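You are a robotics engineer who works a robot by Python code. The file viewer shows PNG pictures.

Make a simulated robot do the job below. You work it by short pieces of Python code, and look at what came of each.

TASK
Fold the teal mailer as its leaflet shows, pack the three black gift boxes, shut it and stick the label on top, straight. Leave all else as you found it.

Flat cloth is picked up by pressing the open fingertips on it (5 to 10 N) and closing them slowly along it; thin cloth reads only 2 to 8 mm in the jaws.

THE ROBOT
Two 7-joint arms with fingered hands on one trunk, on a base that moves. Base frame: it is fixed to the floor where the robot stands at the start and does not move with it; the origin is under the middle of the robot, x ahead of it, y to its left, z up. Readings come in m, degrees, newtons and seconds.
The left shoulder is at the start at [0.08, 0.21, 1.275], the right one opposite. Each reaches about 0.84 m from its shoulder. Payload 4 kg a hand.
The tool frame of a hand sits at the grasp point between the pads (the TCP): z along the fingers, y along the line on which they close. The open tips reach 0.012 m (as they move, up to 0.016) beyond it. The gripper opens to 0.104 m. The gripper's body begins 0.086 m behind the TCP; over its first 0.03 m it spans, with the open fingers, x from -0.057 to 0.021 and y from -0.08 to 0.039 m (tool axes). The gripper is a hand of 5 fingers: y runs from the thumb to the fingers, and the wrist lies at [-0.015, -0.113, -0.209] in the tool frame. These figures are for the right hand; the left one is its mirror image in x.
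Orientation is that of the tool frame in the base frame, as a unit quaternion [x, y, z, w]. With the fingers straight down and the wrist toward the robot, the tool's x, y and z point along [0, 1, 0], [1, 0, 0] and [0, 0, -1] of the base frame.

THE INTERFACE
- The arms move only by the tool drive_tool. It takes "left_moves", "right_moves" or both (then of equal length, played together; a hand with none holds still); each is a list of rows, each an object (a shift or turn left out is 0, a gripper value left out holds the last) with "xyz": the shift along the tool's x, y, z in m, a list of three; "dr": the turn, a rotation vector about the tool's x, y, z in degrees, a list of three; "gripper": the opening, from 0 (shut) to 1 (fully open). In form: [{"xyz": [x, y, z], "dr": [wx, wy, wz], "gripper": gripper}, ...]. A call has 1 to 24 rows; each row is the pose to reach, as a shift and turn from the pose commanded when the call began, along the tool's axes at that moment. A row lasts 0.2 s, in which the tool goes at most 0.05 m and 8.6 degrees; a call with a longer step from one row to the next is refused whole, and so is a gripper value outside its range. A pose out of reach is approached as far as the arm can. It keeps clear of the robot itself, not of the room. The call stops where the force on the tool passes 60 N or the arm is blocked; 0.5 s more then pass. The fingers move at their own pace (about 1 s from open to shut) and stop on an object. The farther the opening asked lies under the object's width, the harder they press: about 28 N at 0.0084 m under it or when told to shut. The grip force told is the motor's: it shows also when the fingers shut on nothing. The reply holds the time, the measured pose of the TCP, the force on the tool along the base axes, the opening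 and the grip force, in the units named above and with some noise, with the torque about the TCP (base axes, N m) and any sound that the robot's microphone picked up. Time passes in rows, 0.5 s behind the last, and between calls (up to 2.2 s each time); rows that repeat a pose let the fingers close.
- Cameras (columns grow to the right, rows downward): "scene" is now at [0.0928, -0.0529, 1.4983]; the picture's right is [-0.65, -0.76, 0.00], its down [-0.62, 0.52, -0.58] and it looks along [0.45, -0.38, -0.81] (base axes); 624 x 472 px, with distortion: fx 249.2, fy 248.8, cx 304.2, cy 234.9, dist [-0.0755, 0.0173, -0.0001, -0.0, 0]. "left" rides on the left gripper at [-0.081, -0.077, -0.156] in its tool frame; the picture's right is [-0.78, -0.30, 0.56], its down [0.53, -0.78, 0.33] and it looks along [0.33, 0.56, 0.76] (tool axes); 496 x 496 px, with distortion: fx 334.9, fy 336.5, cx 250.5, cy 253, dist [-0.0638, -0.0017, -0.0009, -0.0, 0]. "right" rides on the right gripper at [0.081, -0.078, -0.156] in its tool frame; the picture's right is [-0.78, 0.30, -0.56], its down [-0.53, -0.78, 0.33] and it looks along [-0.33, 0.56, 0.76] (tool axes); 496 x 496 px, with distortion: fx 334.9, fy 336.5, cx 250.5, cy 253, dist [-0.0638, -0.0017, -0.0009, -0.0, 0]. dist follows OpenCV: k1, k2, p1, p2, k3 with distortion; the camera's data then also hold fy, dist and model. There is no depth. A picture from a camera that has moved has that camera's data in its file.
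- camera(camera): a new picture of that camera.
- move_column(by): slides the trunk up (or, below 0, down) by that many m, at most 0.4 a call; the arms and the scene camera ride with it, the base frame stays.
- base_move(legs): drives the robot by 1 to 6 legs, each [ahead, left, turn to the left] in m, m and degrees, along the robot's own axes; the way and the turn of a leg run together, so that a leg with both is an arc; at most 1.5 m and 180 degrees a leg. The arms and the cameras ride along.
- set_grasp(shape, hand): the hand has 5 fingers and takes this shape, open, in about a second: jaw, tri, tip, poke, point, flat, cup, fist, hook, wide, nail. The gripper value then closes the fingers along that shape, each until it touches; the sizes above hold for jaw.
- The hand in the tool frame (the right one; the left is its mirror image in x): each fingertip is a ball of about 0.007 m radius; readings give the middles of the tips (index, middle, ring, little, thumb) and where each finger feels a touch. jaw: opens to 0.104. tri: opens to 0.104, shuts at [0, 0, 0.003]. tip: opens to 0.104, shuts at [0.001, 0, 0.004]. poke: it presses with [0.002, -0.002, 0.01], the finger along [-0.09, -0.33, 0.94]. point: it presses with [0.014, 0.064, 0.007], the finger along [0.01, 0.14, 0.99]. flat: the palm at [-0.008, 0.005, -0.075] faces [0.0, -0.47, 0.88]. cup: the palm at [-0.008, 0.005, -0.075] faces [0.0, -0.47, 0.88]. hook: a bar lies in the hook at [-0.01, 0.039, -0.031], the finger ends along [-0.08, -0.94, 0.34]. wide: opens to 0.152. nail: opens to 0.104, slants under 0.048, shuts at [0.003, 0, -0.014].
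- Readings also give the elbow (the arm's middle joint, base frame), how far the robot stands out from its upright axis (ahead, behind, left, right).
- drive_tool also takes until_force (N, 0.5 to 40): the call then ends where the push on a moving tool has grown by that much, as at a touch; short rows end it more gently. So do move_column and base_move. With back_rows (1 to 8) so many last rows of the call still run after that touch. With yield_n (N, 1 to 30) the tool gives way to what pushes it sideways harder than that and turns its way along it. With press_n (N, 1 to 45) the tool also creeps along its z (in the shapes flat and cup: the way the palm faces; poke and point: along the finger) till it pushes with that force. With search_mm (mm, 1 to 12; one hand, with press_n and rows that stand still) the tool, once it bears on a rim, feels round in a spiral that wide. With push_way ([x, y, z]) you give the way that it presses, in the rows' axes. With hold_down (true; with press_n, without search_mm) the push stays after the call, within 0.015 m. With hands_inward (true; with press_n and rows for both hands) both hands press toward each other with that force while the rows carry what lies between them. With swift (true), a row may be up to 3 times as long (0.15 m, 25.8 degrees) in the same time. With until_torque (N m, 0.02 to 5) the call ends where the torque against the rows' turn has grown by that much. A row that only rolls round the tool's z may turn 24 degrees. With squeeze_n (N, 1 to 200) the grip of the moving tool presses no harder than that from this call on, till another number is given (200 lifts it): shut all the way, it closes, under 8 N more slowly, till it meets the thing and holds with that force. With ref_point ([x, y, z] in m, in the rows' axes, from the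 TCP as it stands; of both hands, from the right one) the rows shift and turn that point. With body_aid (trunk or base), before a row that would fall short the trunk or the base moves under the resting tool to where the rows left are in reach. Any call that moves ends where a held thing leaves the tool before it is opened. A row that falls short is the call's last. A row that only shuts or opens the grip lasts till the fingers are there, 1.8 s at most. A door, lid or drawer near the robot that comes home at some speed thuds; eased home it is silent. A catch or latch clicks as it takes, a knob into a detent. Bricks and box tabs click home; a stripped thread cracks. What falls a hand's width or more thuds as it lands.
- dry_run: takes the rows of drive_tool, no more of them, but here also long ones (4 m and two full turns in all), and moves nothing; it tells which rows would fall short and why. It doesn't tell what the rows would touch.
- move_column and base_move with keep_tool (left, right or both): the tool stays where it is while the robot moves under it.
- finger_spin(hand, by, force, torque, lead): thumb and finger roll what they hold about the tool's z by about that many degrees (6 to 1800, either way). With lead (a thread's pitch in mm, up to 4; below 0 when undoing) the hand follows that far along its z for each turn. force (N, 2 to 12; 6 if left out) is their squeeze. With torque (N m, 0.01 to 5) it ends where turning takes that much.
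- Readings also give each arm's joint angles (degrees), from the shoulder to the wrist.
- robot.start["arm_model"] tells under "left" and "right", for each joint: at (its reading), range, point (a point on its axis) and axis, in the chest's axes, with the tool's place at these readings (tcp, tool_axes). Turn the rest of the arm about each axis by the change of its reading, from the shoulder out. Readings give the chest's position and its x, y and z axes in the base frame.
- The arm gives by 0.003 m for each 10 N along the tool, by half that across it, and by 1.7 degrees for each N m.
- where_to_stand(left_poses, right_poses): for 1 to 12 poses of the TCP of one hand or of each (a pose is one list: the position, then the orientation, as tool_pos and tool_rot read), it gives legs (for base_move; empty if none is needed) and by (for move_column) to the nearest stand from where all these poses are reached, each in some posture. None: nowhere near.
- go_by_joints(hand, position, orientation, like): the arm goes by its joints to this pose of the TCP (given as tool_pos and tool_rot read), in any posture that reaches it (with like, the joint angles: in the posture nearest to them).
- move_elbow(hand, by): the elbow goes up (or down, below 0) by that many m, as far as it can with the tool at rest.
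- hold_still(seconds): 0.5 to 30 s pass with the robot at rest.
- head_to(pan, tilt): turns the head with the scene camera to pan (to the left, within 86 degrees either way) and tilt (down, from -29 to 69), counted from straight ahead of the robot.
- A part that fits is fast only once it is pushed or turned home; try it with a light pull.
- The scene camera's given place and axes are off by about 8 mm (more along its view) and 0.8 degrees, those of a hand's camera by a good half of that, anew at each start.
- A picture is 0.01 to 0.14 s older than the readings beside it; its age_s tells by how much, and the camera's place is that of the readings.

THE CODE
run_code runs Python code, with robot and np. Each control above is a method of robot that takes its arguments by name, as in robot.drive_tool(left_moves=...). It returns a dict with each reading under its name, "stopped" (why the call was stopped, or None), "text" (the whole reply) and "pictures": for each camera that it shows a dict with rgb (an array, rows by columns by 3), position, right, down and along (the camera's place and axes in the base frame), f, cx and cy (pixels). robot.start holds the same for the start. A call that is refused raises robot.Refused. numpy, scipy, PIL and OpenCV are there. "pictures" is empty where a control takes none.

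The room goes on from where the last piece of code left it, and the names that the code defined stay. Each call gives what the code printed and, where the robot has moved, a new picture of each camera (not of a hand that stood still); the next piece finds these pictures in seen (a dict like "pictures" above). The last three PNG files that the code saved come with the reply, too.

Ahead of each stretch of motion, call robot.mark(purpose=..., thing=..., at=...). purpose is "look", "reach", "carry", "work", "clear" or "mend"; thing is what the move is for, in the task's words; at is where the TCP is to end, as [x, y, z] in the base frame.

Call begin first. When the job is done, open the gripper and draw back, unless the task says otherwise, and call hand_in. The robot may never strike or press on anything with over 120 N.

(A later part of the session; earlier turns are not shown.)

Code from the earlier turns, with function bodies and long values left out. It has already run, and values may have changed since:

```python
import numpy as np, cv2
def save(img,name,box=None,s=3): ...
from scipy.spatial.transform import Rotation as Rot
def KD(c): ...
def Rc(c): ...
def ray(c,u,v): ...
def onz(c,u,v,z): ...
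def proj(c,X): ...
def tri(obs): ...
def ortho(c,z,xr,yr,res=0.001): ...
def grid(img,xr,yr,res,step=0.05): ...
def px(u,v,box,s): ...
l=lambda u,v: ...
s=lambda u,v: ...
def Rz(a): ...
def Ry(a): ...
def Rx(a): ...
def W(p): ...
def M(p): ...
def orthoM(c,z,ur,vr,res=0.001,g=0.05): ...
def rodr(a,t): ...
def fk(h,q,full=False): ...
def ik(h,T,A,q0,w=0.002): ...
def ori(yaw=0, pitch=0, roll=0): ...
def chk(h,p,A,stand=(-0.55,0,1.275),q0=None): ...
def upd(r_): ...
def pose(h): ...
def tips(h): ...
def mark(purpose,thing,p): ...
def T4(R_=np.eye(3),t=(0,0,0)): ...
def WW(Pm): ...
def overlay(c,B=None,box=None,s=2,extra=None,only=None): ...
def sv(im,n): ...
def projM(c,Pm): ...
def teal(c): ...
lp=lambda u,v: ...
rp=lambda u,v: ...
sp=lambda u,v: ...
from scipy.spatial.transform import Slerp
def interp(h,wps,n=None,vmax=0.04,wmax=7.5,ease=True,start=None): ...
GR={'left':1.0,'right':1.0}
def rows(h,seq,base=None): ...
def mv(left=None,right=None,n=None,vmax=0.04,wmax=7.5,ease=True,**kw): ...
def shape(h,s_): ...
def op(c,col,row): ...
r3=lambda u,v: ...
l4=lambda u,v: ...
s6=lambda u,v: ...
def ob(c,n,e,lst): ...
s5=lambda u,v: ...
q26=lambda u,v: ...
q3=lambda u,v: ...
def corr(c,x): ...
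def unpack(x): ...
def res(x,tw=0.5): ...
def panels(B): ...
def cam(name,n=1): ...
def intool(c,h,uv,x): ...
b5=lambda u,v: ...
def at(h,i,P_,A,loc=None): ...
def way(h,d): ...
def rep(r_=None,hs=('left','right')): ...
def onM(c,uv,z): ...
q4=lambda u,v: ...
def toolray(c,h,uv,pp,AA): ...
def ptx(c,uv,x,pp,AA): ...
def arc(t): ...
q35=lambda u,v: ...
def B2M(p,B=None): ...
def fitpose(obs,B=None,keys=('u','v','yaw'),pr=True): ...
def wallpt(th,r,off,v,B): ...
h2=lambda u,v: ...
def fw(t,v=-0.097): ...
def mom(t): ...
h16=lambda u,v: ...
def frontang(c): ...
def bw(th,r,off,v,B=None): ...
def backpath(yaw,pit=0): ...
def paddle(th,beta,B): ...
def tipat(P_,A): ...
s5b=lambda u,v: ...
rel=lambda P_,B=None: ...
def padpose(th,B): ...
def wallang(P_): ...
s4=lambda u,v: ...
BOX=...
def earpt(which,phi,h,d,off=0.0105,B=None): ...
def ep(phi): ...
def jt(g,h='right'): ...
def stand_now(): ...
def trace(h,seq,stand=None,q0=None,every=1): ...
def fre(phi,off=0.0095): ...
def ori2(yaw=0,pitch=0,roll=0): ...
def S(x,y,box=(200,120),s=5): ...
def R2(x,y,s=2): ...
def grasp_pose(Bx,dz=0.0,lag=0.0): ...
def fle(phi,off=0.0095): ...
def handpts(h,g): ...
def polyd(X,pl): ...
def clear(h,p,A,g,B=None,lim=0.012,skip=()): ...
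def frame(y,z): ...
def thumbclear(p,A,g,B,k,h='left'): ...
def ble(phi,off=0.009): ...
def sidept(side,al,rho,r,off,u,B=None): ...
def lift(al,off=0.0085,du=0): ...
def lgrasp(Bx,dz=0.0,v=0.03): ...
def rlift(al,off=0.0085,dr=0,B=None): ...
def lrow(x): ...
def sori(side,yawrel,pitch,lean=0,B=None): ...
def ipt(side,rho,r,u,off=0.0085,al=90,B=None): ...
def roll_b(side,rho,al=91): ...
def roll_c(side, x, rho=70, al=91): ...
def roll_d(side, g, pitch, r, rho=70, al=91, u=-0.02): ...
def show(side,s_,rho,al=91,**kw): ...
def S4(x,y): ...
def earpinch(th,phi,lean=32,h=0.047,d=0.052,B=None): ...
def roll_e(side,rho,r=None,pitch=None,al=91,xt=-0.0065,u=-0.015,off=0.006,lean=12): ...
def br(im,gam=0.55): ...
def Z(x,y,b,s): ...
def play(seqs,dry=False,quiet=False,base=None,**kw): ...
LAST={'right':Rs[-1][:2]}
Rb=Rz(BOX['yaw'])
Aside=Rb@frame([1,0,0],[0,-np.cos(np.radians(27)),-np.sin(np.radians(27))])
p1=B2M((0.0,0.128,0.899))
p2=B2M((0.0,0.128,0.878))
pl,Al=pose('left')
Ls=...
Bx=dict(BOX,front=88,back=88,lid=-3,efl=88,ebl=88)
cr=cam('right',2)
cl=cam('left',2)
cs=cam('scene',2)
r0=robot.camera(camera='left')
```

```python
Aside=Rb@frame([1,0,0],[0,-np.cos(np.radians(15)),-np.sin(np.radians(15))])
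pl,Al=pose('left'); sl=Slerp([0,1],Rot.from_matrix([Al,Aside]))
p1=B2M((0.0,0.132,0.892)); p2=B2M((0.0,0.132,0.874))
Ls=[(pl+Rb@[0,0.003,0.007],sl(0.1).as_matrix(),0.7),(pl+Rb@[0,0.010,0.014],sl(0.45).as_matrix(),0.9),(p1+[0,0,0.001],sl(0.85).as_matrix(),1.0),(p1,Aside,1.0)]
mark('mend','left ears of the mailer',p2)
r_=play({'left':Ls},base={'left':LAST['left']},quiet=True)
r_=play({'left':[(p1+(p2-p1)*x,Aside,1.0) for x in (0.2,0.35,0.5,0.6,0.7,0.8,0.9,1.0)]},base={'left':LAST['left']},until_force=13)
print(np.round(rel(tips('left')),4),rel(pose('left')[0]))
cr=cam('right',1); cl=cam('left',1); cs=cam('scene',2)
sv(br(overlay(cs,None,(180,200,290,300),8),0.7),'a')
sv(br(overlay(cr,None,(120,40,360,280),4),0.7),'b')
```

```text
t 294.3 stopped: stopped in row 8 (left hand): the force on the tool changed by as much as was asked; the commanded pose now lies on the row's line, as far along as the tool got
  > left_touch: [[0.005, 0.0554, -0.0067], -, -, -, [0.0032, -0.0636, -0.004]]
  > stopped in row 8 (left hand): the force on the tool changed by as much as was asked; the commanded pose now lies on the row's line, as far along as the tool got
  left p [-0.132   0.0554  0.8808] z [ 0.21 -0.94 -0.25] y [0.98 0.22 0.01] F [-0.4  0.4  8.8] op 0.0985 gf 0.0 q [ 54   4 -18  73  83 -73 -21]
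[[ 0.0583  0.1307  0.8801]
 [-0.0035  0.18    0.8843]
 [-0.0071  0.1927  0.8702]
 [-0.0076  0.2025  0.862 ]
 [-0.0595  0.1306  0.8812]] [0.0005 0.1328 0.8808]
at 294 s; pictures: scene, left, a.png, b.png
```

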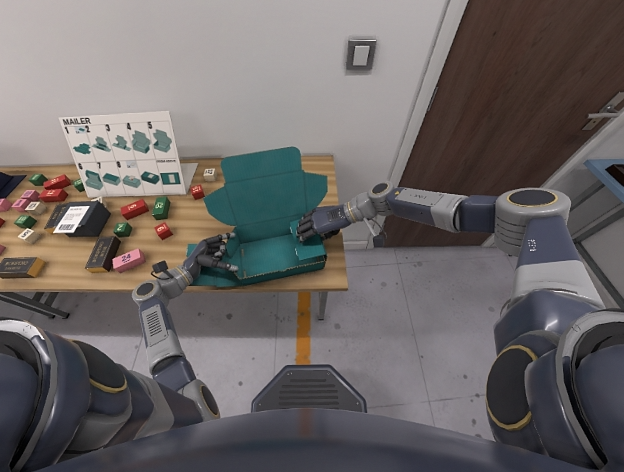

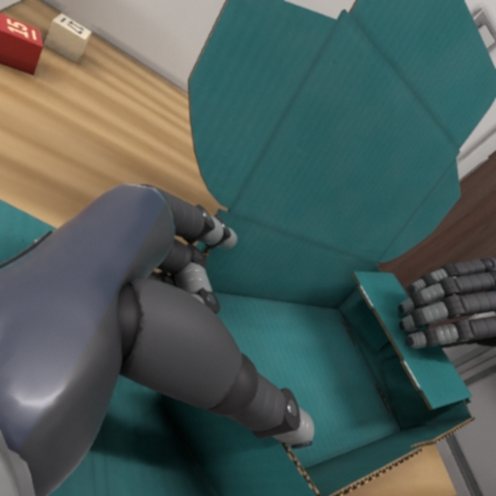

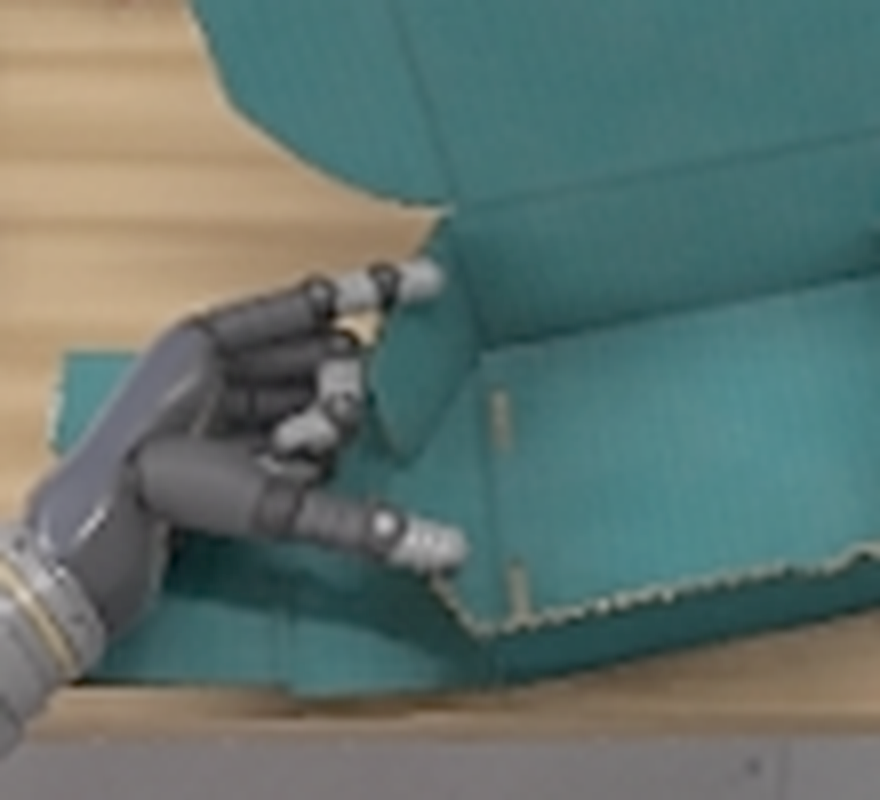

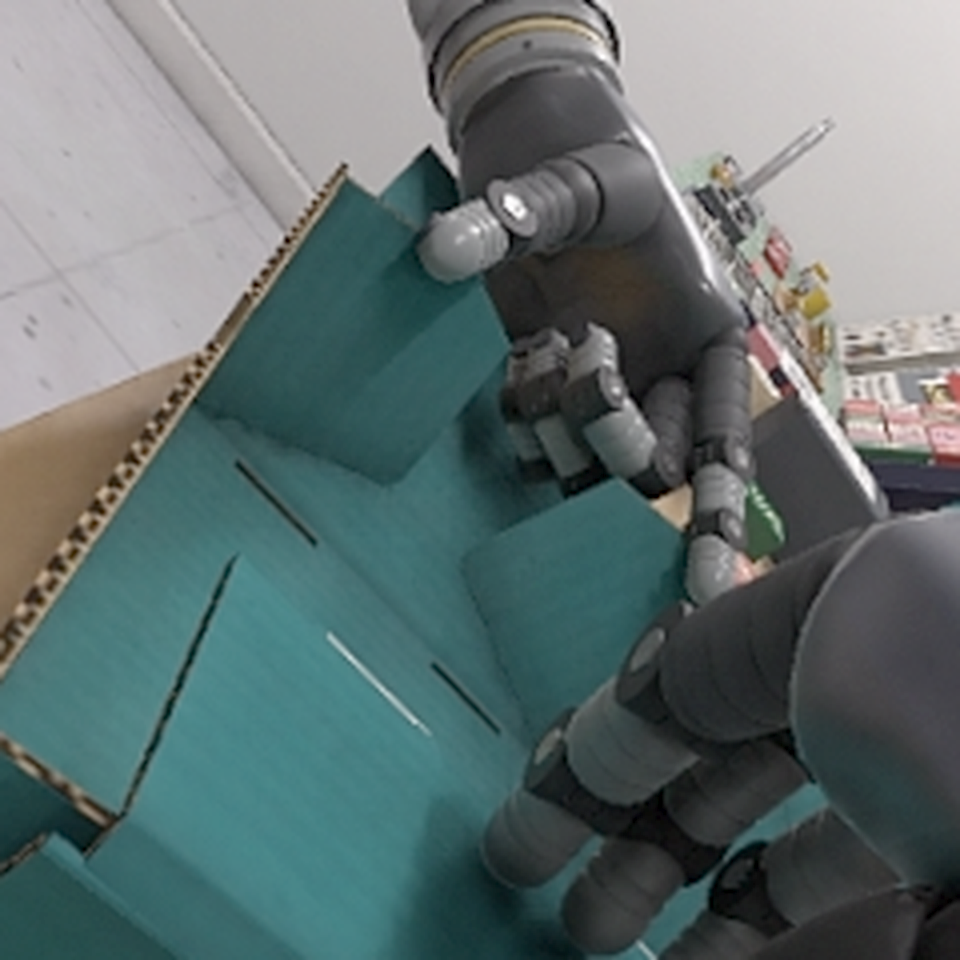

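```python
pl,Al=pose('left'); GR['left']=1.0
Ls=[(pl+Rb@np.array([0,-dv,-dz]),Al,g) for dv,dz,g in ((0,0.002,1.0),(0,0.0035,0.97),(0.0005,0.005,0.92),(0.001,0.0062,0.87),(0.0015,0.0074,0.82),(0.002,0.0084,0.77),(0.002,0.009,0.73),(0.002,0.0095,0.70),(0.002,0.0095,0.70))]
mark('work','left ears of the mailer',Ls[-1][0])
r_=play({'left':Ls}); rep(None,('right',))
print(np.round(rel(tips('left')),4),rel(pose('left')[0]))
cr=cam('right',1); cl=cam('left',1); cs=cam('scene',1)
Bx=dict(BOX,front=88,back=88,lid=-3,efl=66,ebl=66)
sv(overlay(cs,Bx,(170,120,400,320),4.3,only=['orr','ir','floor','front','back','lid']),'a')
sv(br(overlay(cr,Bx,(20,40,360,380),2.9,only=['efl','ebl','front','floor','orr']),0.7),'b'); sv(br(overlay(cl,Bx,None,2,only=['front','floor','back']),0.7),'c')
```

```text
t 297.6 stopped: None
  > left_touch: [[0.0023, 0.0391, -0.0088], -, -, -, [0.0025, -0.0399, -0.0155]]
  left p [-0.1304  0.0539  0.8738] z [ 0.21 -0.94 -0.26] y [0.98 0.21 0.01] F [-0.6  1.8 11.6] op 0.0505 gf 1.8 q [ 53   4 -18  71  84 -73 -22]
  right p [-0.0893 -0.1764  0.8757] z [ 0.13  0.39 -0.91] y [-0.24  0.91  0.35] F [ 0.  -1.1 -1.1] op 0.0553 gf 0.0 q [  28   72 -117   57  -17   50   58]
[[ 0.0346  0.1258  0.8755]
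 [-0.0022  0.1858  0.8792]
 [-0.0054  0.1973  0.8661]
 [-0.0065  0.2049  0.8559]
 [-0.0317  0.1265  0.8773]] [0.0018 0.1309 0.8738]
at 298 s; pictures: scene, left, a.png, b.png, c.png
```

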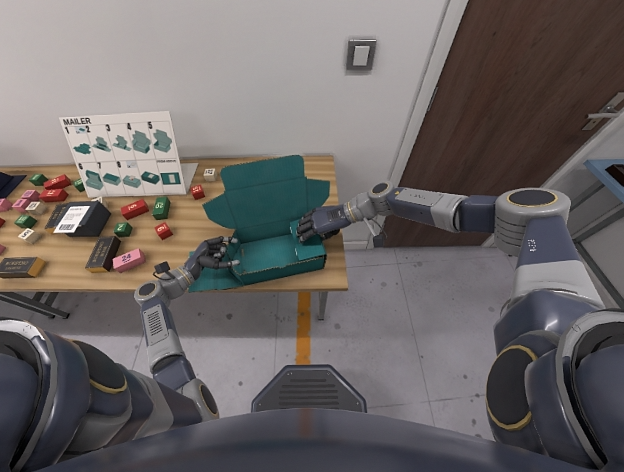

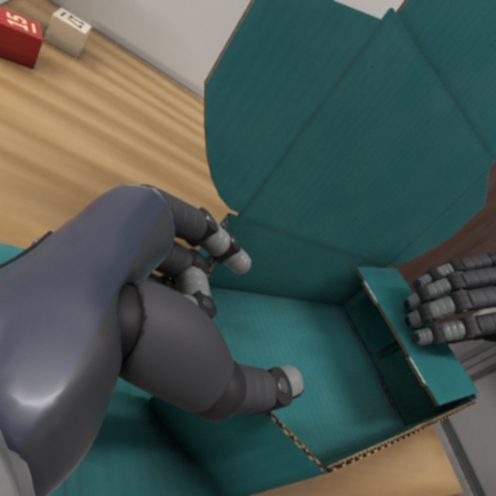

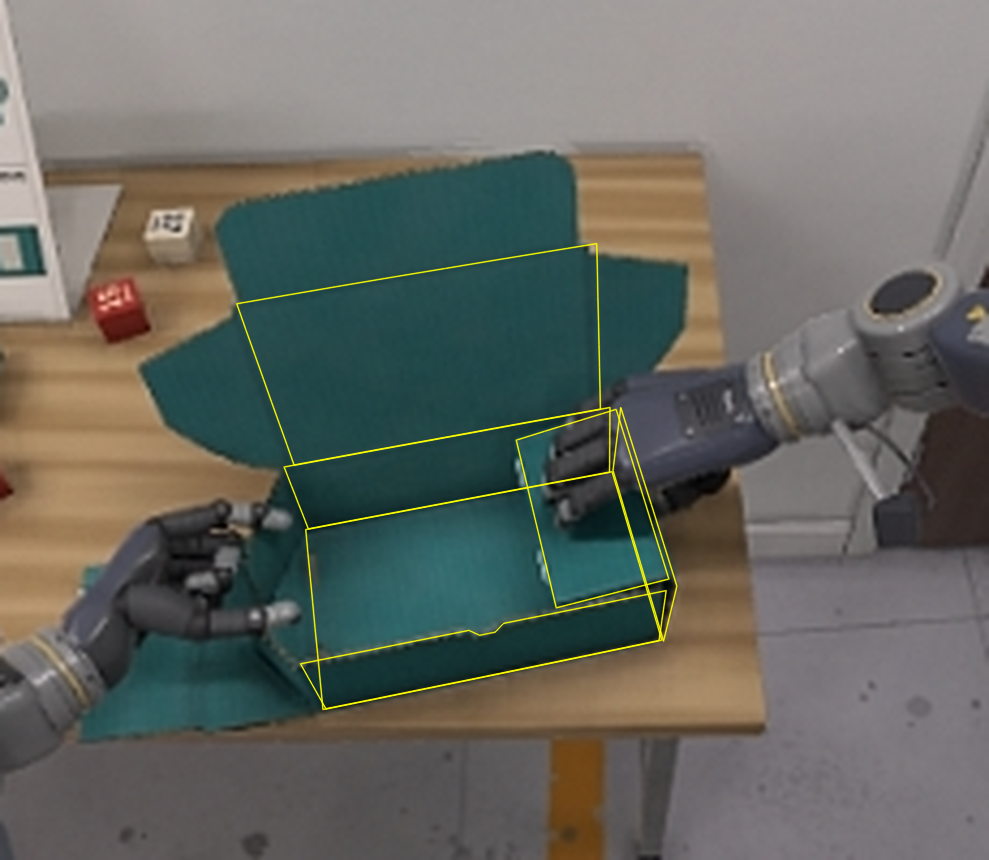

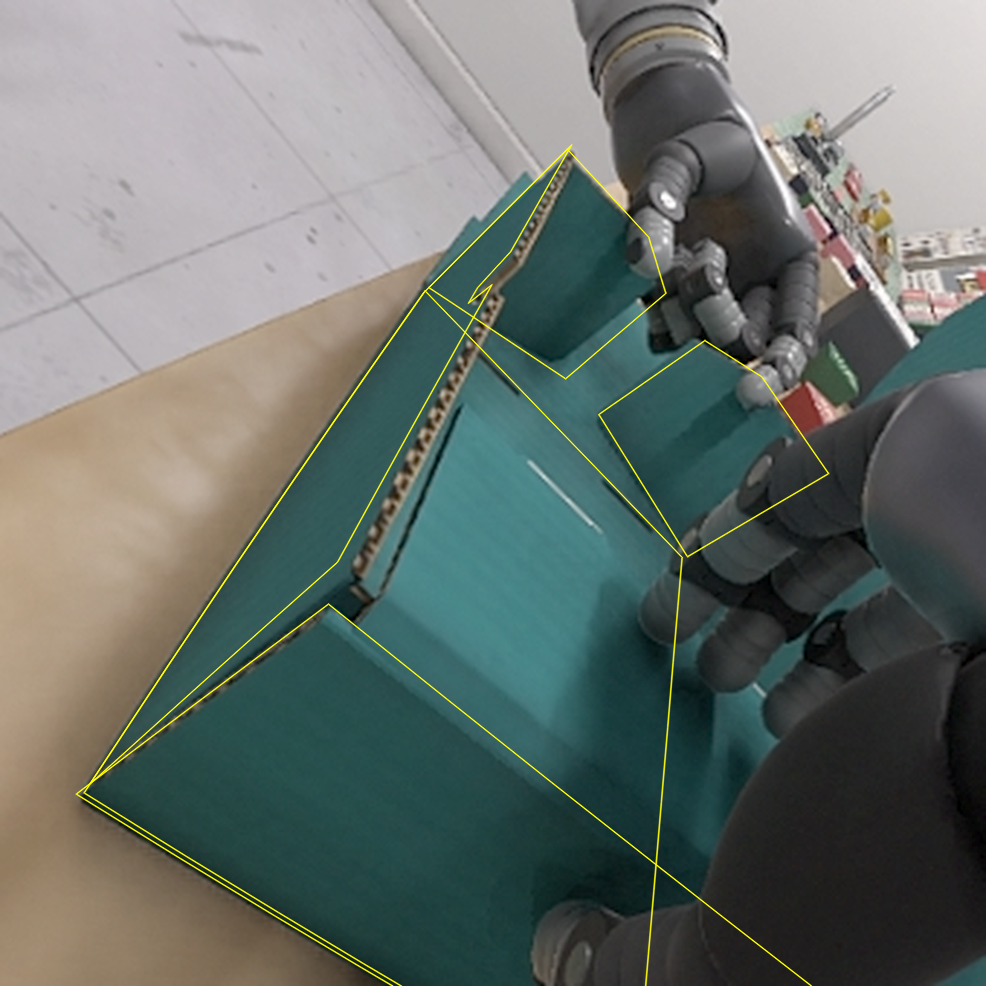

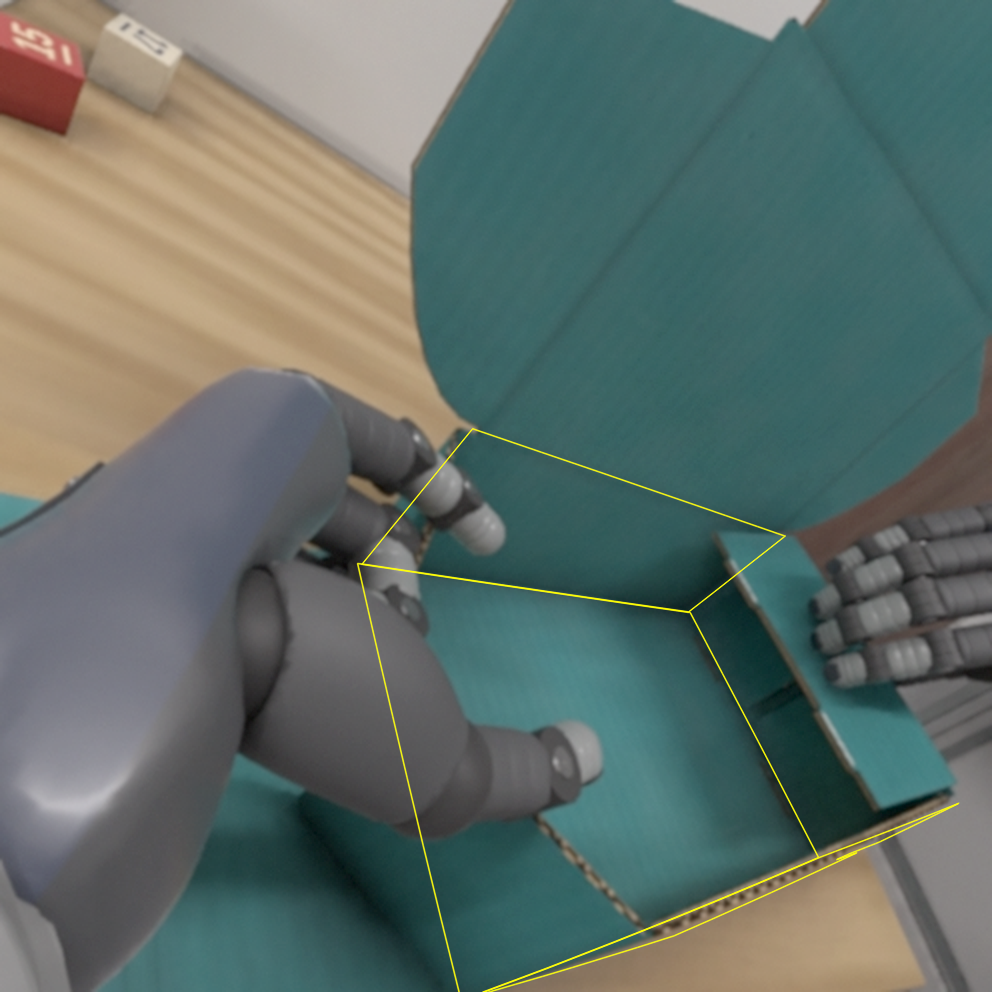

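```python
BOX.update(front=90,back=88.5,lid=-3,ol=5,il=0)
R3=[roll_e('r',x,al=al,xt=xt) for x,al,xt in ((106,87.5,-0.0125),(113,87.5,-0.0125),(120,87.5,-0.0125),(127,87.5,-0.012),(134,88,-0.012),(141,88,-0.0115),(148,88,-0.011),(154,88.5,-0.010),(160,89,-0.009))]
mark('work','right inner wall of the mailer',R3[-1][0])
r_=play({'right':R3},base={'right':LAST['right']},until_force=14); rep(None,('left',))
cl=cam('left',2); cr=cam('right',2)
Bx=dict(BOX,ir=160)
sv(br(overlay(cl,None,(300,220,496,440),4.5)),'a'); sv(br(overlay(cr,None,(20,120,300,400),3.5)),'b')
print(np.round(rel(tips('right')),4))
```

```text
t 300.7 stopped: None
  > right_touch: [[0.0062, 0.0154, 0.0038], [-0.0107, 0.0138, 0.0044], -, -, [-0.0003, -0.0074, 0.0007]]
  right p [-0.0896 -0.1879  0.8471] z [ 0.2   0.08 -0.98] y [-0.22  0.98  0.04] F [ 0.8 -2.4  3.2] op 0.0289 gf 13.0 q [  20   82 -129   64  -23   33   72]
  left p [-0.1294  0.0548  0.8748] z [ 0.21 -0.94 -0.26] y [0.98 0.22 0.01] F [-0.4  4.  12.8] op 0.0711 gf 0.7 q [ 53   4 -18  71  84 -73 -22]
[[-0.0154 -0.0927  0.8439]
 [ 0.0021 -0.0944  0.8479]
 [ 0.0173 -0.0939  0.8534]
 [ 0.0306 -0.0929  0.869 ]
 [-0.0097 -0.1265  0.8454]]
at 301 s; pictures: scene, right, left, a.png, b.png
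```

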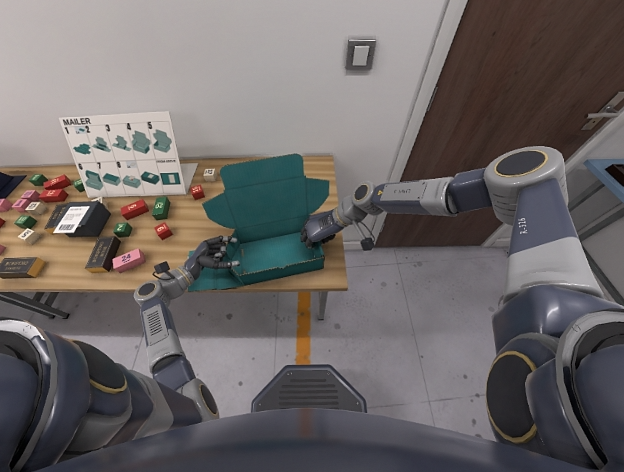

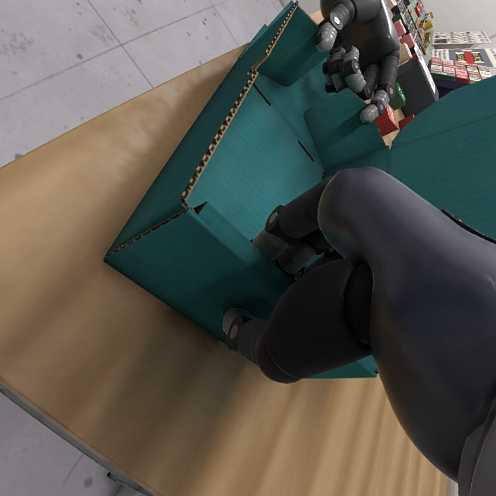

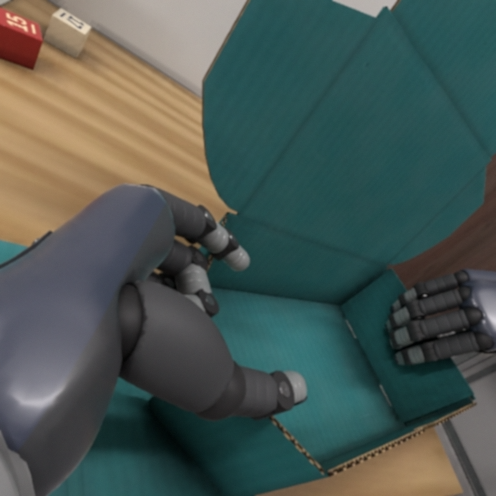

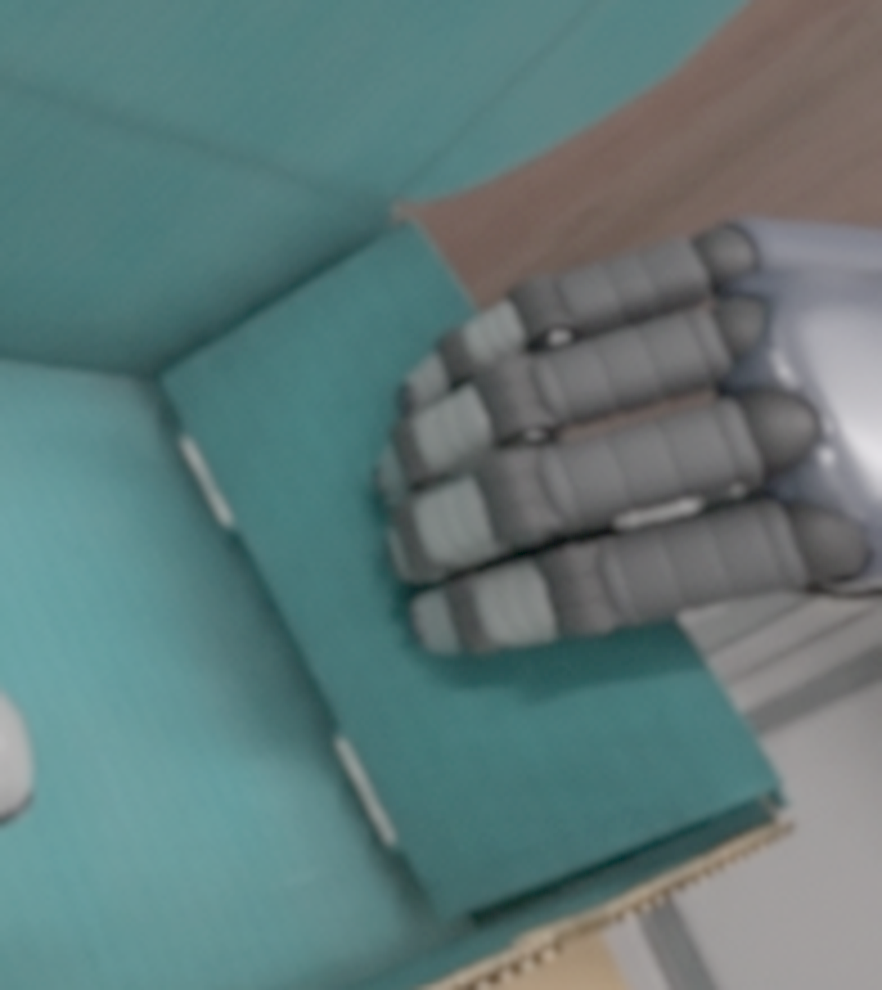

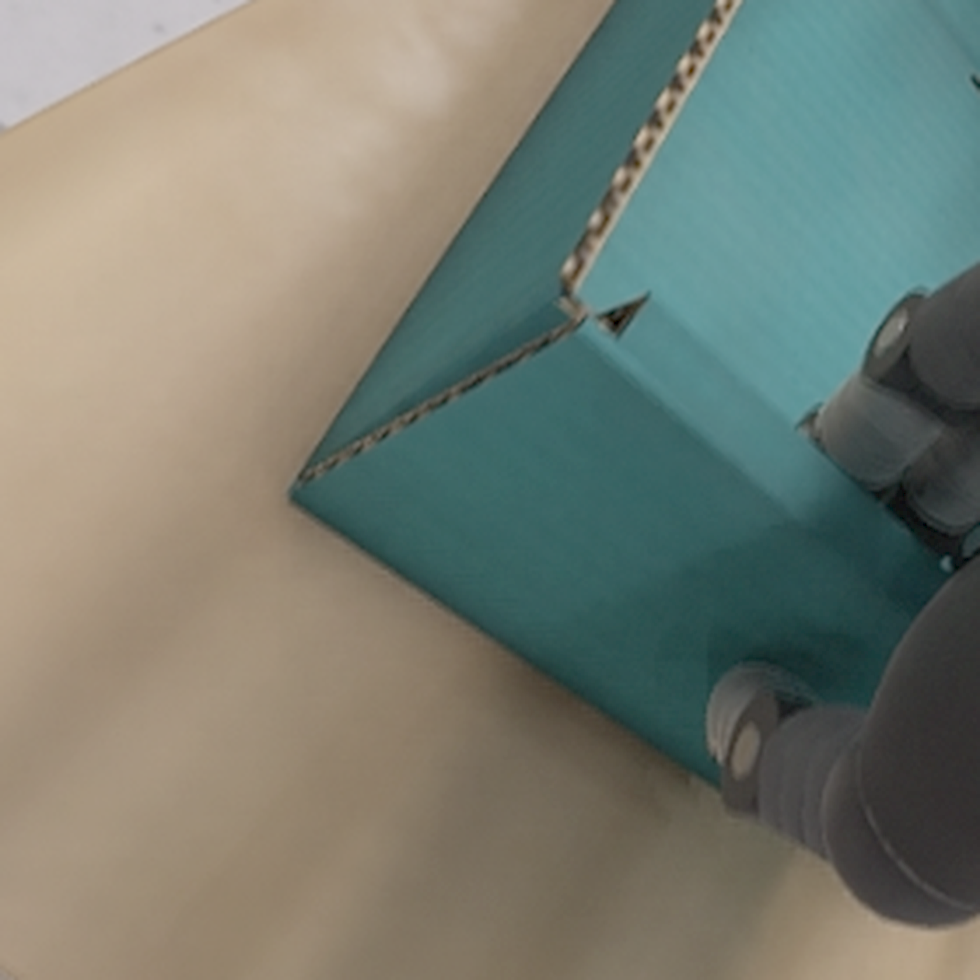

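```python
import inspect
rep(None)
c=cam('scene',4); sv(overlay(c,None,(150,100,420,330),4),'a')
cr=cam('right',3); sv(overlay(cr,None,None,2),'b')
cl=cam('left',3); sv(overlay(cl,None,None,2),'c')
```

```text
  left p [-0.1294  0.0548  0.8748] z [ 0.21 -0.94 -0.26] y [0.98 0.22 0.01] F [-0.4  4.  12.8] op 0.0711 gf 0.7 q [ 53   4 -18  71  84 -73 -22]
  right p [-0.0896 -0.1879  0.8471] z [ 0.2   0.08 -0.98] y [-0.22  0.98  0.04] F [ 0.8 -2.4  3.2] op 0.0289 gf 13.0 q [  20   82 -129   64  -23   33   72]
at 302 s; pictures: a.png, b.png, c.png
```

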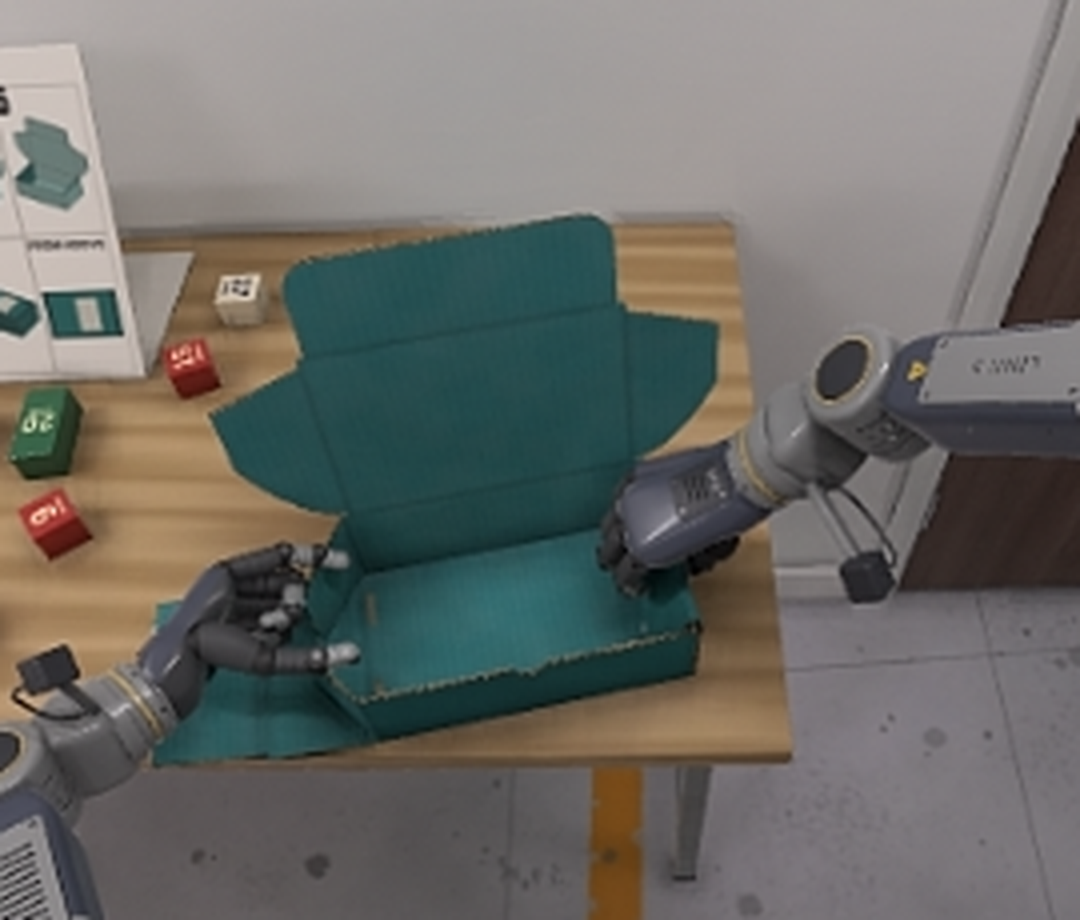

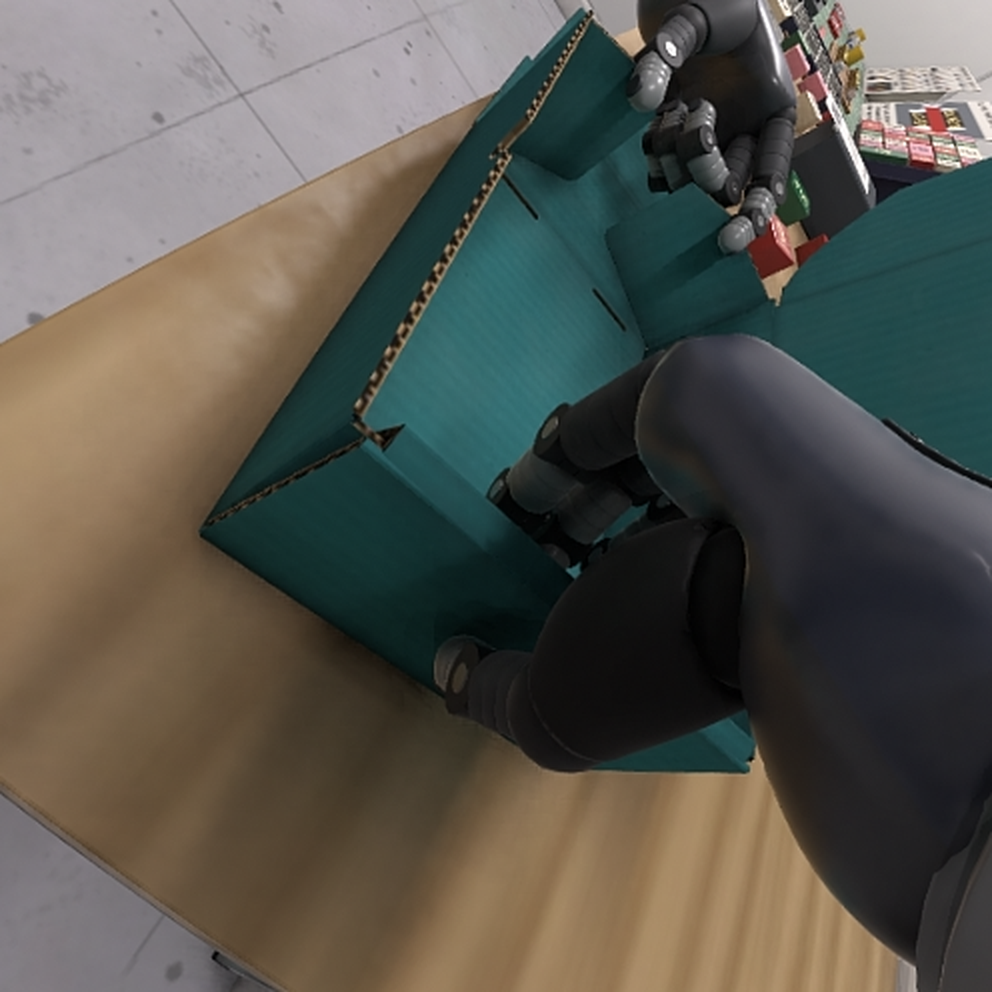

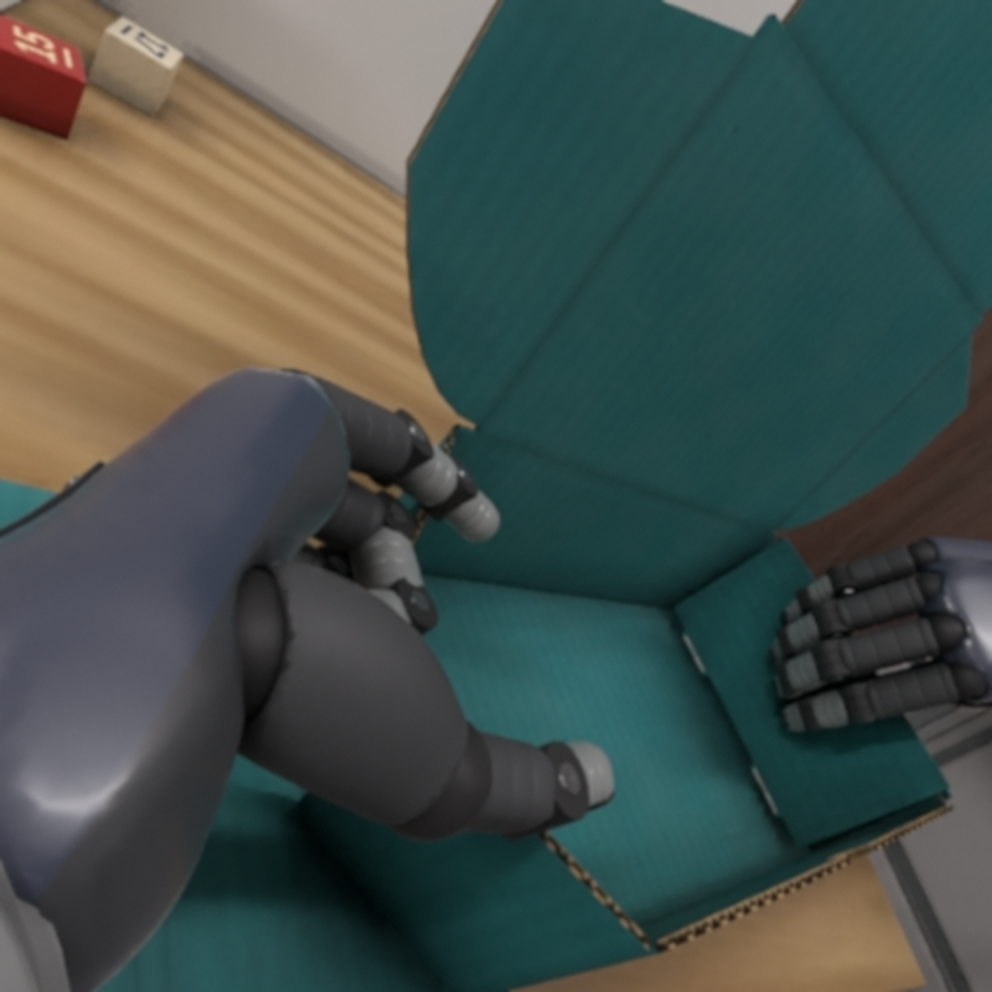

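```python
seq=[roll_e('r',rho,al=al,xt=xt) for rho,al,xt in ((165,89.3,-0.0085),(170,89.6,-0.008),(175,90,-0.0075),(179,90,-0.007))]
for s_ in seq: print(np.round(rel(s_[0]),4),round(s_[2],3))
print(np.round(rel(tips('right')),4))
mark('work','right inner wall of the mailer',seq[-1][0])
last=seq[-1]
seq2=seq+[(last[0],last[1],0.0)]
r_=play({'right':seq2},base={'right':LAST['right']},squeeze_n=28)
print(r_['text'])
print(np.round(rel(tips('right')),4))
cl=cam('left',3); sv(overlay(cl,None,(300,230,496,470),4),'a')
```

```text
[-0.0098 -0.1147  0.8436] 0.16
[-0.0099 -0.1163  0.8427] 0.12
[-0.0099 -0.1178  0.8421] 0.08
[-0.0099 -0.1193  0.8419] 0.05
[[-0.0154 -0.0927  0.8439]
 [ 0.0021 -0.0944  0.8479]
 [ 0.0173 -0.0939  0.8534]
 [ 0.0306 -0.0929  0.869 ]
 [-0.0097 -0.1265  0.8454]]
t 303.7 stopped: None
  > right_touch: [[0.0058, 0.0077, 0.0017], [-0.0109, 0.0079, 0.0019], [-0.0268, 0.0081, -0.0015], -, [0.0001, -0.0011, 0.001]]
  right p [-0.0872 -0.1938  0.8438] z [ 0.21  0.05 -0.98] y [-0.21  0.98  0.01] F [ 1.1 -2.4  3.5] op 0.0138 gf 28.0 q [  20   82 -131   64  -23   32   74]
time: 303.7
left_tool_pos: [0.4645, -0.2982, 0.8749]
left_tool_rot: [0.581, 0.54, -0.441, 0.42]
left_force: [-0.5, 2.2, 12.7]
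left_ft_torque: [0.15, -0.03, 0.0]
left_opening: 0.0715
left_finger_force: 0.7
left_shape: tip
left_fingertips: [[-0.0022, 0.0393, 0.0035], [0.0093, -0.0036, -0.0492], [0.0249, -0.007, -0.0563], [0.0363, -0.0098, -0.0632], [-0.0051, -0.0423, 0.004]]
left_touch: [[0.0023, 0.0447, -0.0114], [0.0149, 0.0229, -0.0237], -, -, [0.0007, -0.0449, -0.016]]
left_joint angles: [53.2, 4.2, -18.4, 71.0, 83.8, -72.7, -22.1]
left_elbow: [0.0817, -0.1822, 0.9718]
right_tool_pos: [0.4359, -0.5484, 0.8438]
right_tool_rot: [0.034, 0.994, -0.001, 0.107]
right_force: [0.4, -2.6, 3.5]
right_ft_torque: [0.0, 0.01, 0.1]
right_opening: 0.0138
right_finger_force: 28.0
right_shape: jaw
right_fingertips: [[0.0068, 0.0121, 0.0026], [-0.0109, 0.0127, 0.0017], [-0.0271, 0.0127, -0.0011], [-0.0423, 0.0145, -0.0119], [0.0, -0.0058, 0.0005]]
right_touch: [[0.0058, 0.0077, 0.0017], [-0.0109, 0.0079, 0.0019], [-0.0268, 0.0081, -0.0015], -, [0.0001, -0.0011, 0.001]]
right_joint angles: [20.0, 82.5, -130.6, 64.3, -23.2, 32.2, 73.6]
right_elbow: [0.2015, -0.7799, 1.2457]
right joints allow a turn about the tool's z of: [230.0, -260.0]
trunk travel left (down, up): [-0.648, 0.192]
robot x, y, heading: [-0.0483, -0.3681, -16.1]
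stands out: [0.56, 0.27, 0.436, 0.404]
chest position: [-0.0498, -0.3701, 1.2717]
chest axes: [[0.9613, -0.2754, -0.0011], [0.2754, 0.9613, 0.0004], [0.0009, -0.0007, 1.0]]
head pan, tilt: [-0.1, 55.9]
[[-0.0147 -0.1081  0.8399]
 [ 0.0024 -0.1075  0.8445]
 [ 0.0177 -0.1076  0.8507]
 [ 0.0302 -0.1058  0.8645]
 [-0.0085 -0.126   0.8433]]
at 304 s; pictures: scene, right, a.png
```

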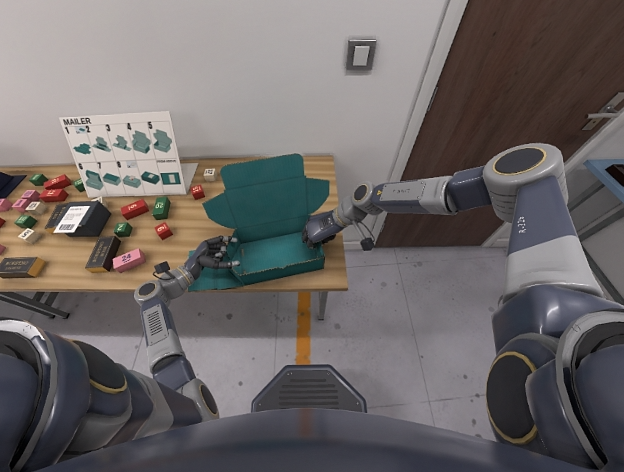

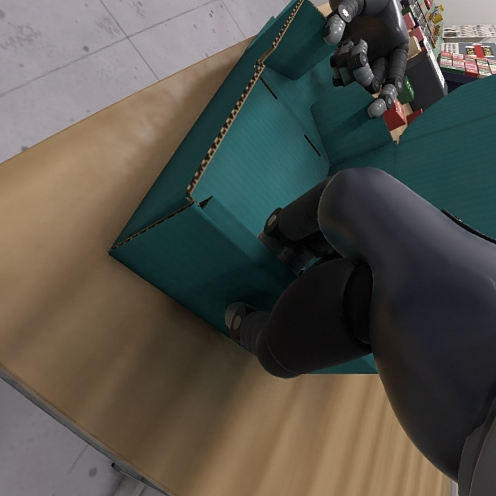

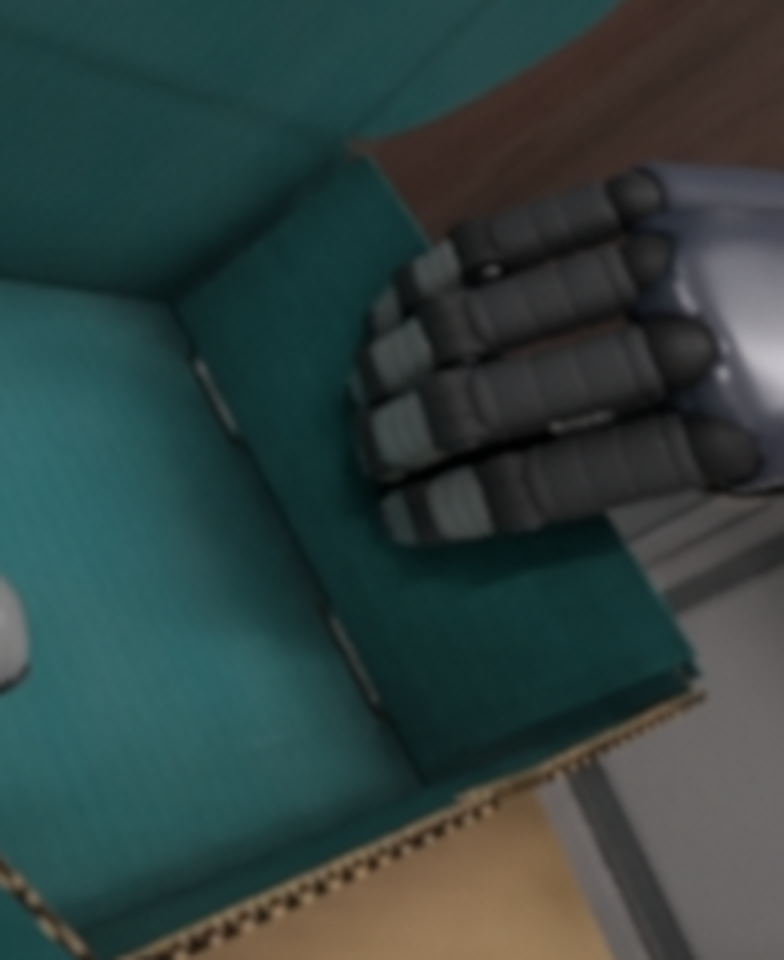

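```python
cl=cam('left',8); sv(br(overlay(cl,None,(330,280,430,440),6),0.7),'a')
cr=cam('right',8); sv(br(overlay(cr,None,(150,160,270,280),8),0.6),'b')
Bx=dict(BOX,orr=90,ir=180,efr=90,ebr=90)
sv(overlay(cr,Bx,(60,0,420,400),2.5),'c')
```

```text
at 304 s; pictures: a.png, b.png, c.png
```

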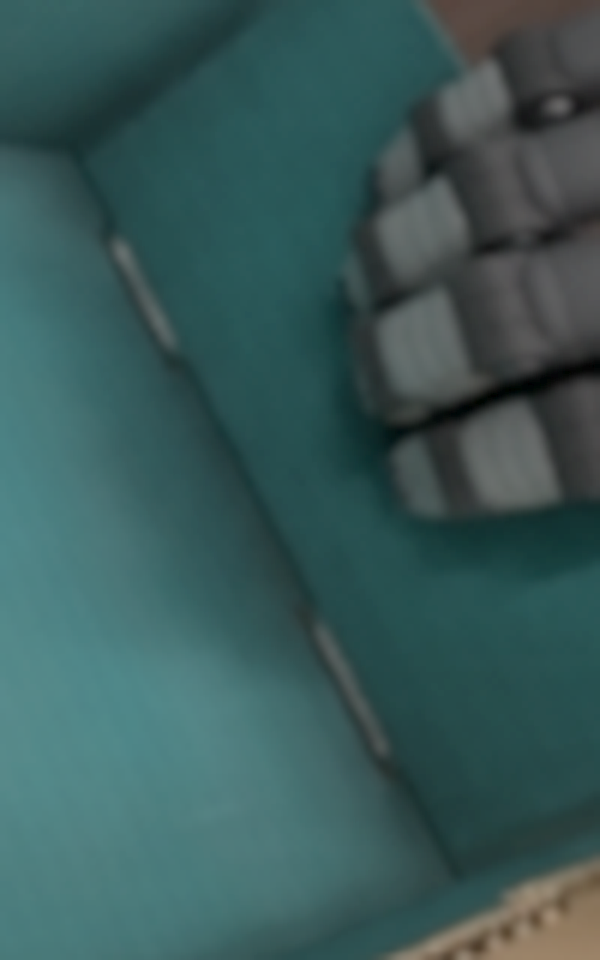

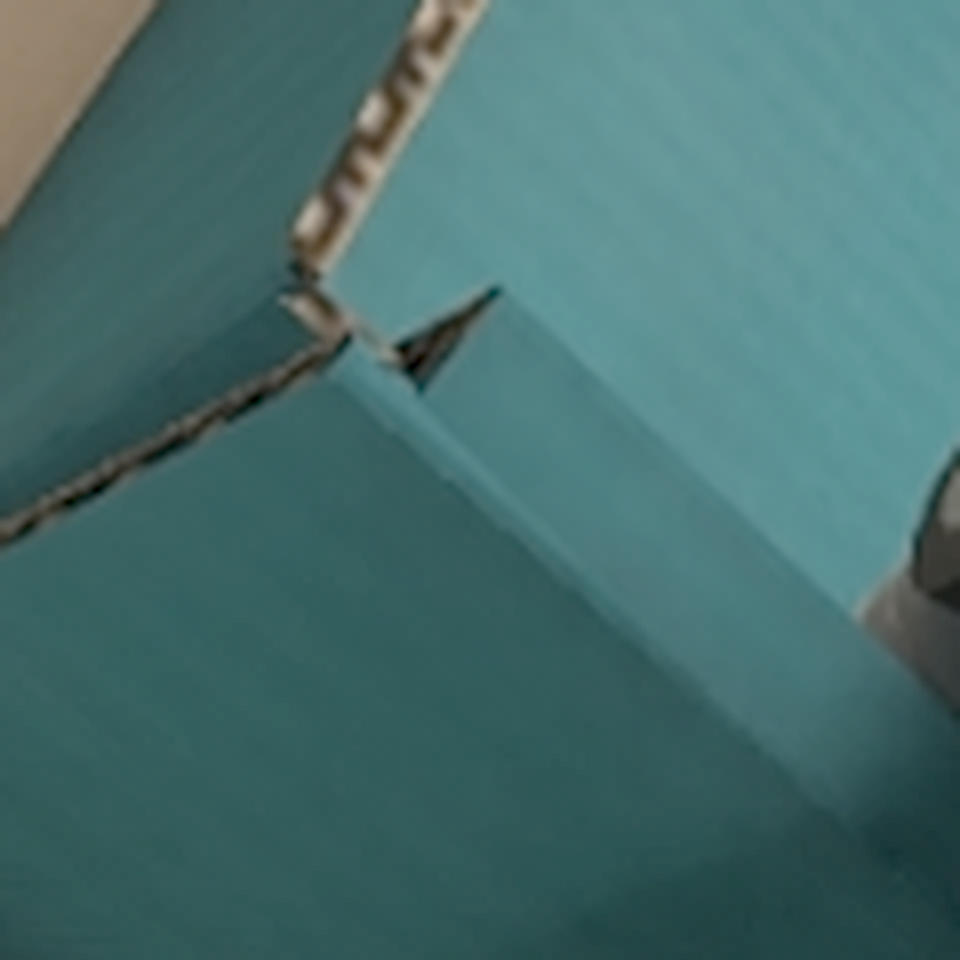

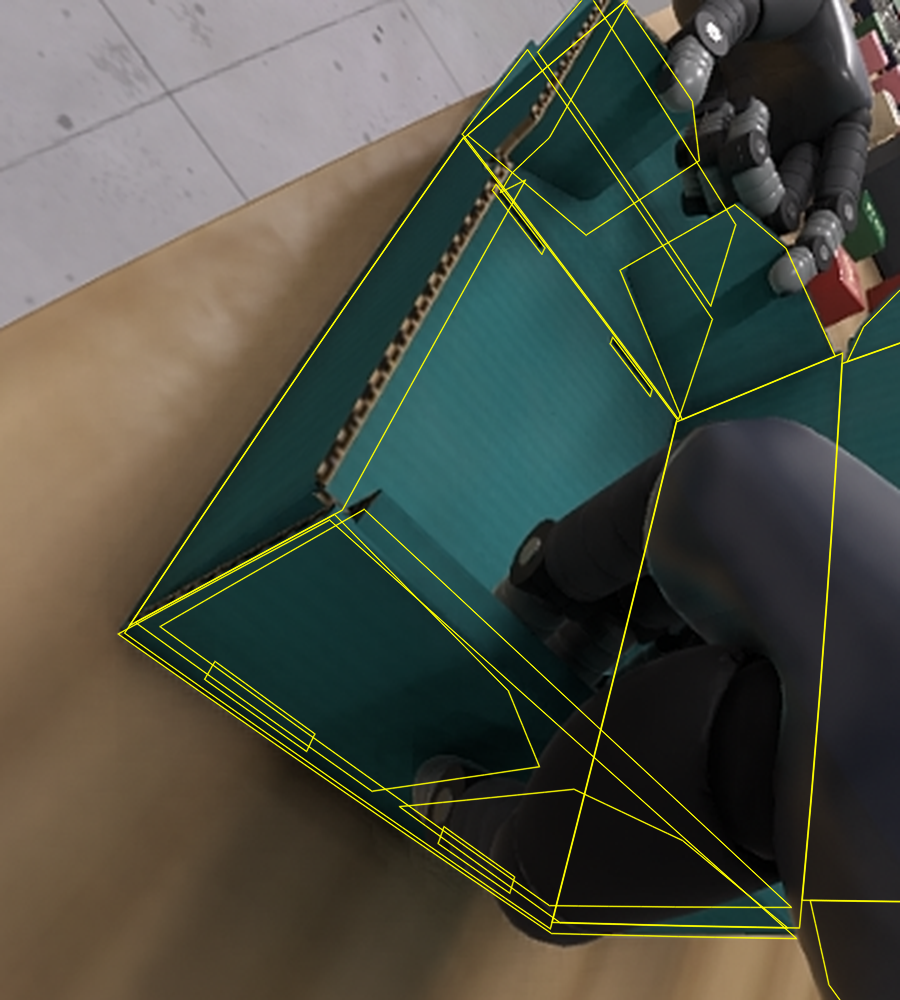

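```python
p0,A0=LAST['right']
dv=Rz(BOX['yaw'])@np.array([0,-1,0.])
seq=[(p0+dv*0.002*min(1,k/2)+np.array([0,0,-0.0015*k]),A0,None) for k in range(1,7)]
mark('work','press the right inner wall down into its slots',seq[-1][0])
r_=play({'right':seq},base={'right':LAST['right']},until_force=22)
print([l for l in r_['text'].split('\n') if 'sound' in l or 'click' in l or 'heard' in l])
print(np.round(rel(tips('right')),4))
cl=cam('left',4); sv(br(overlay(cl,None,(330,280,430,440),6),0.7),'a')
cr=cam('right',4); sv(br(overlay(cr,None,(150,160,270,280),8),0.6),'b')
```

```text
t 305.2 stopped: None
  > right_touch: [[0.006, 0.0081, 0.0013], [-0.0114, 0.0079, 0.0027], [-0.0267, 0.0072, -0.0002], -, [-0.0005, -0.0009, 0.0001]]
  right p [-0.0884 -0.1938  0.8434] z [ 0.21  0.06 -0.98] y [-0.21  0.98  0.01] F [-0.6 -1.1 18.6] op 0.0138 gf 28.1 q [  20   82 -130   64  -23   32   73]
[]
[[-0.0158 -0.1079  0.8395]
 [ 0.0012 -0.1073  0.8442]
 [ 0.0165 -0.1074  0.8505]
 [ 0.029  -0.1058  0.8643]
 [-0.0097 -0.1258  0.8428]]
at 305 s; pictures: scene, a.png, b.png
```

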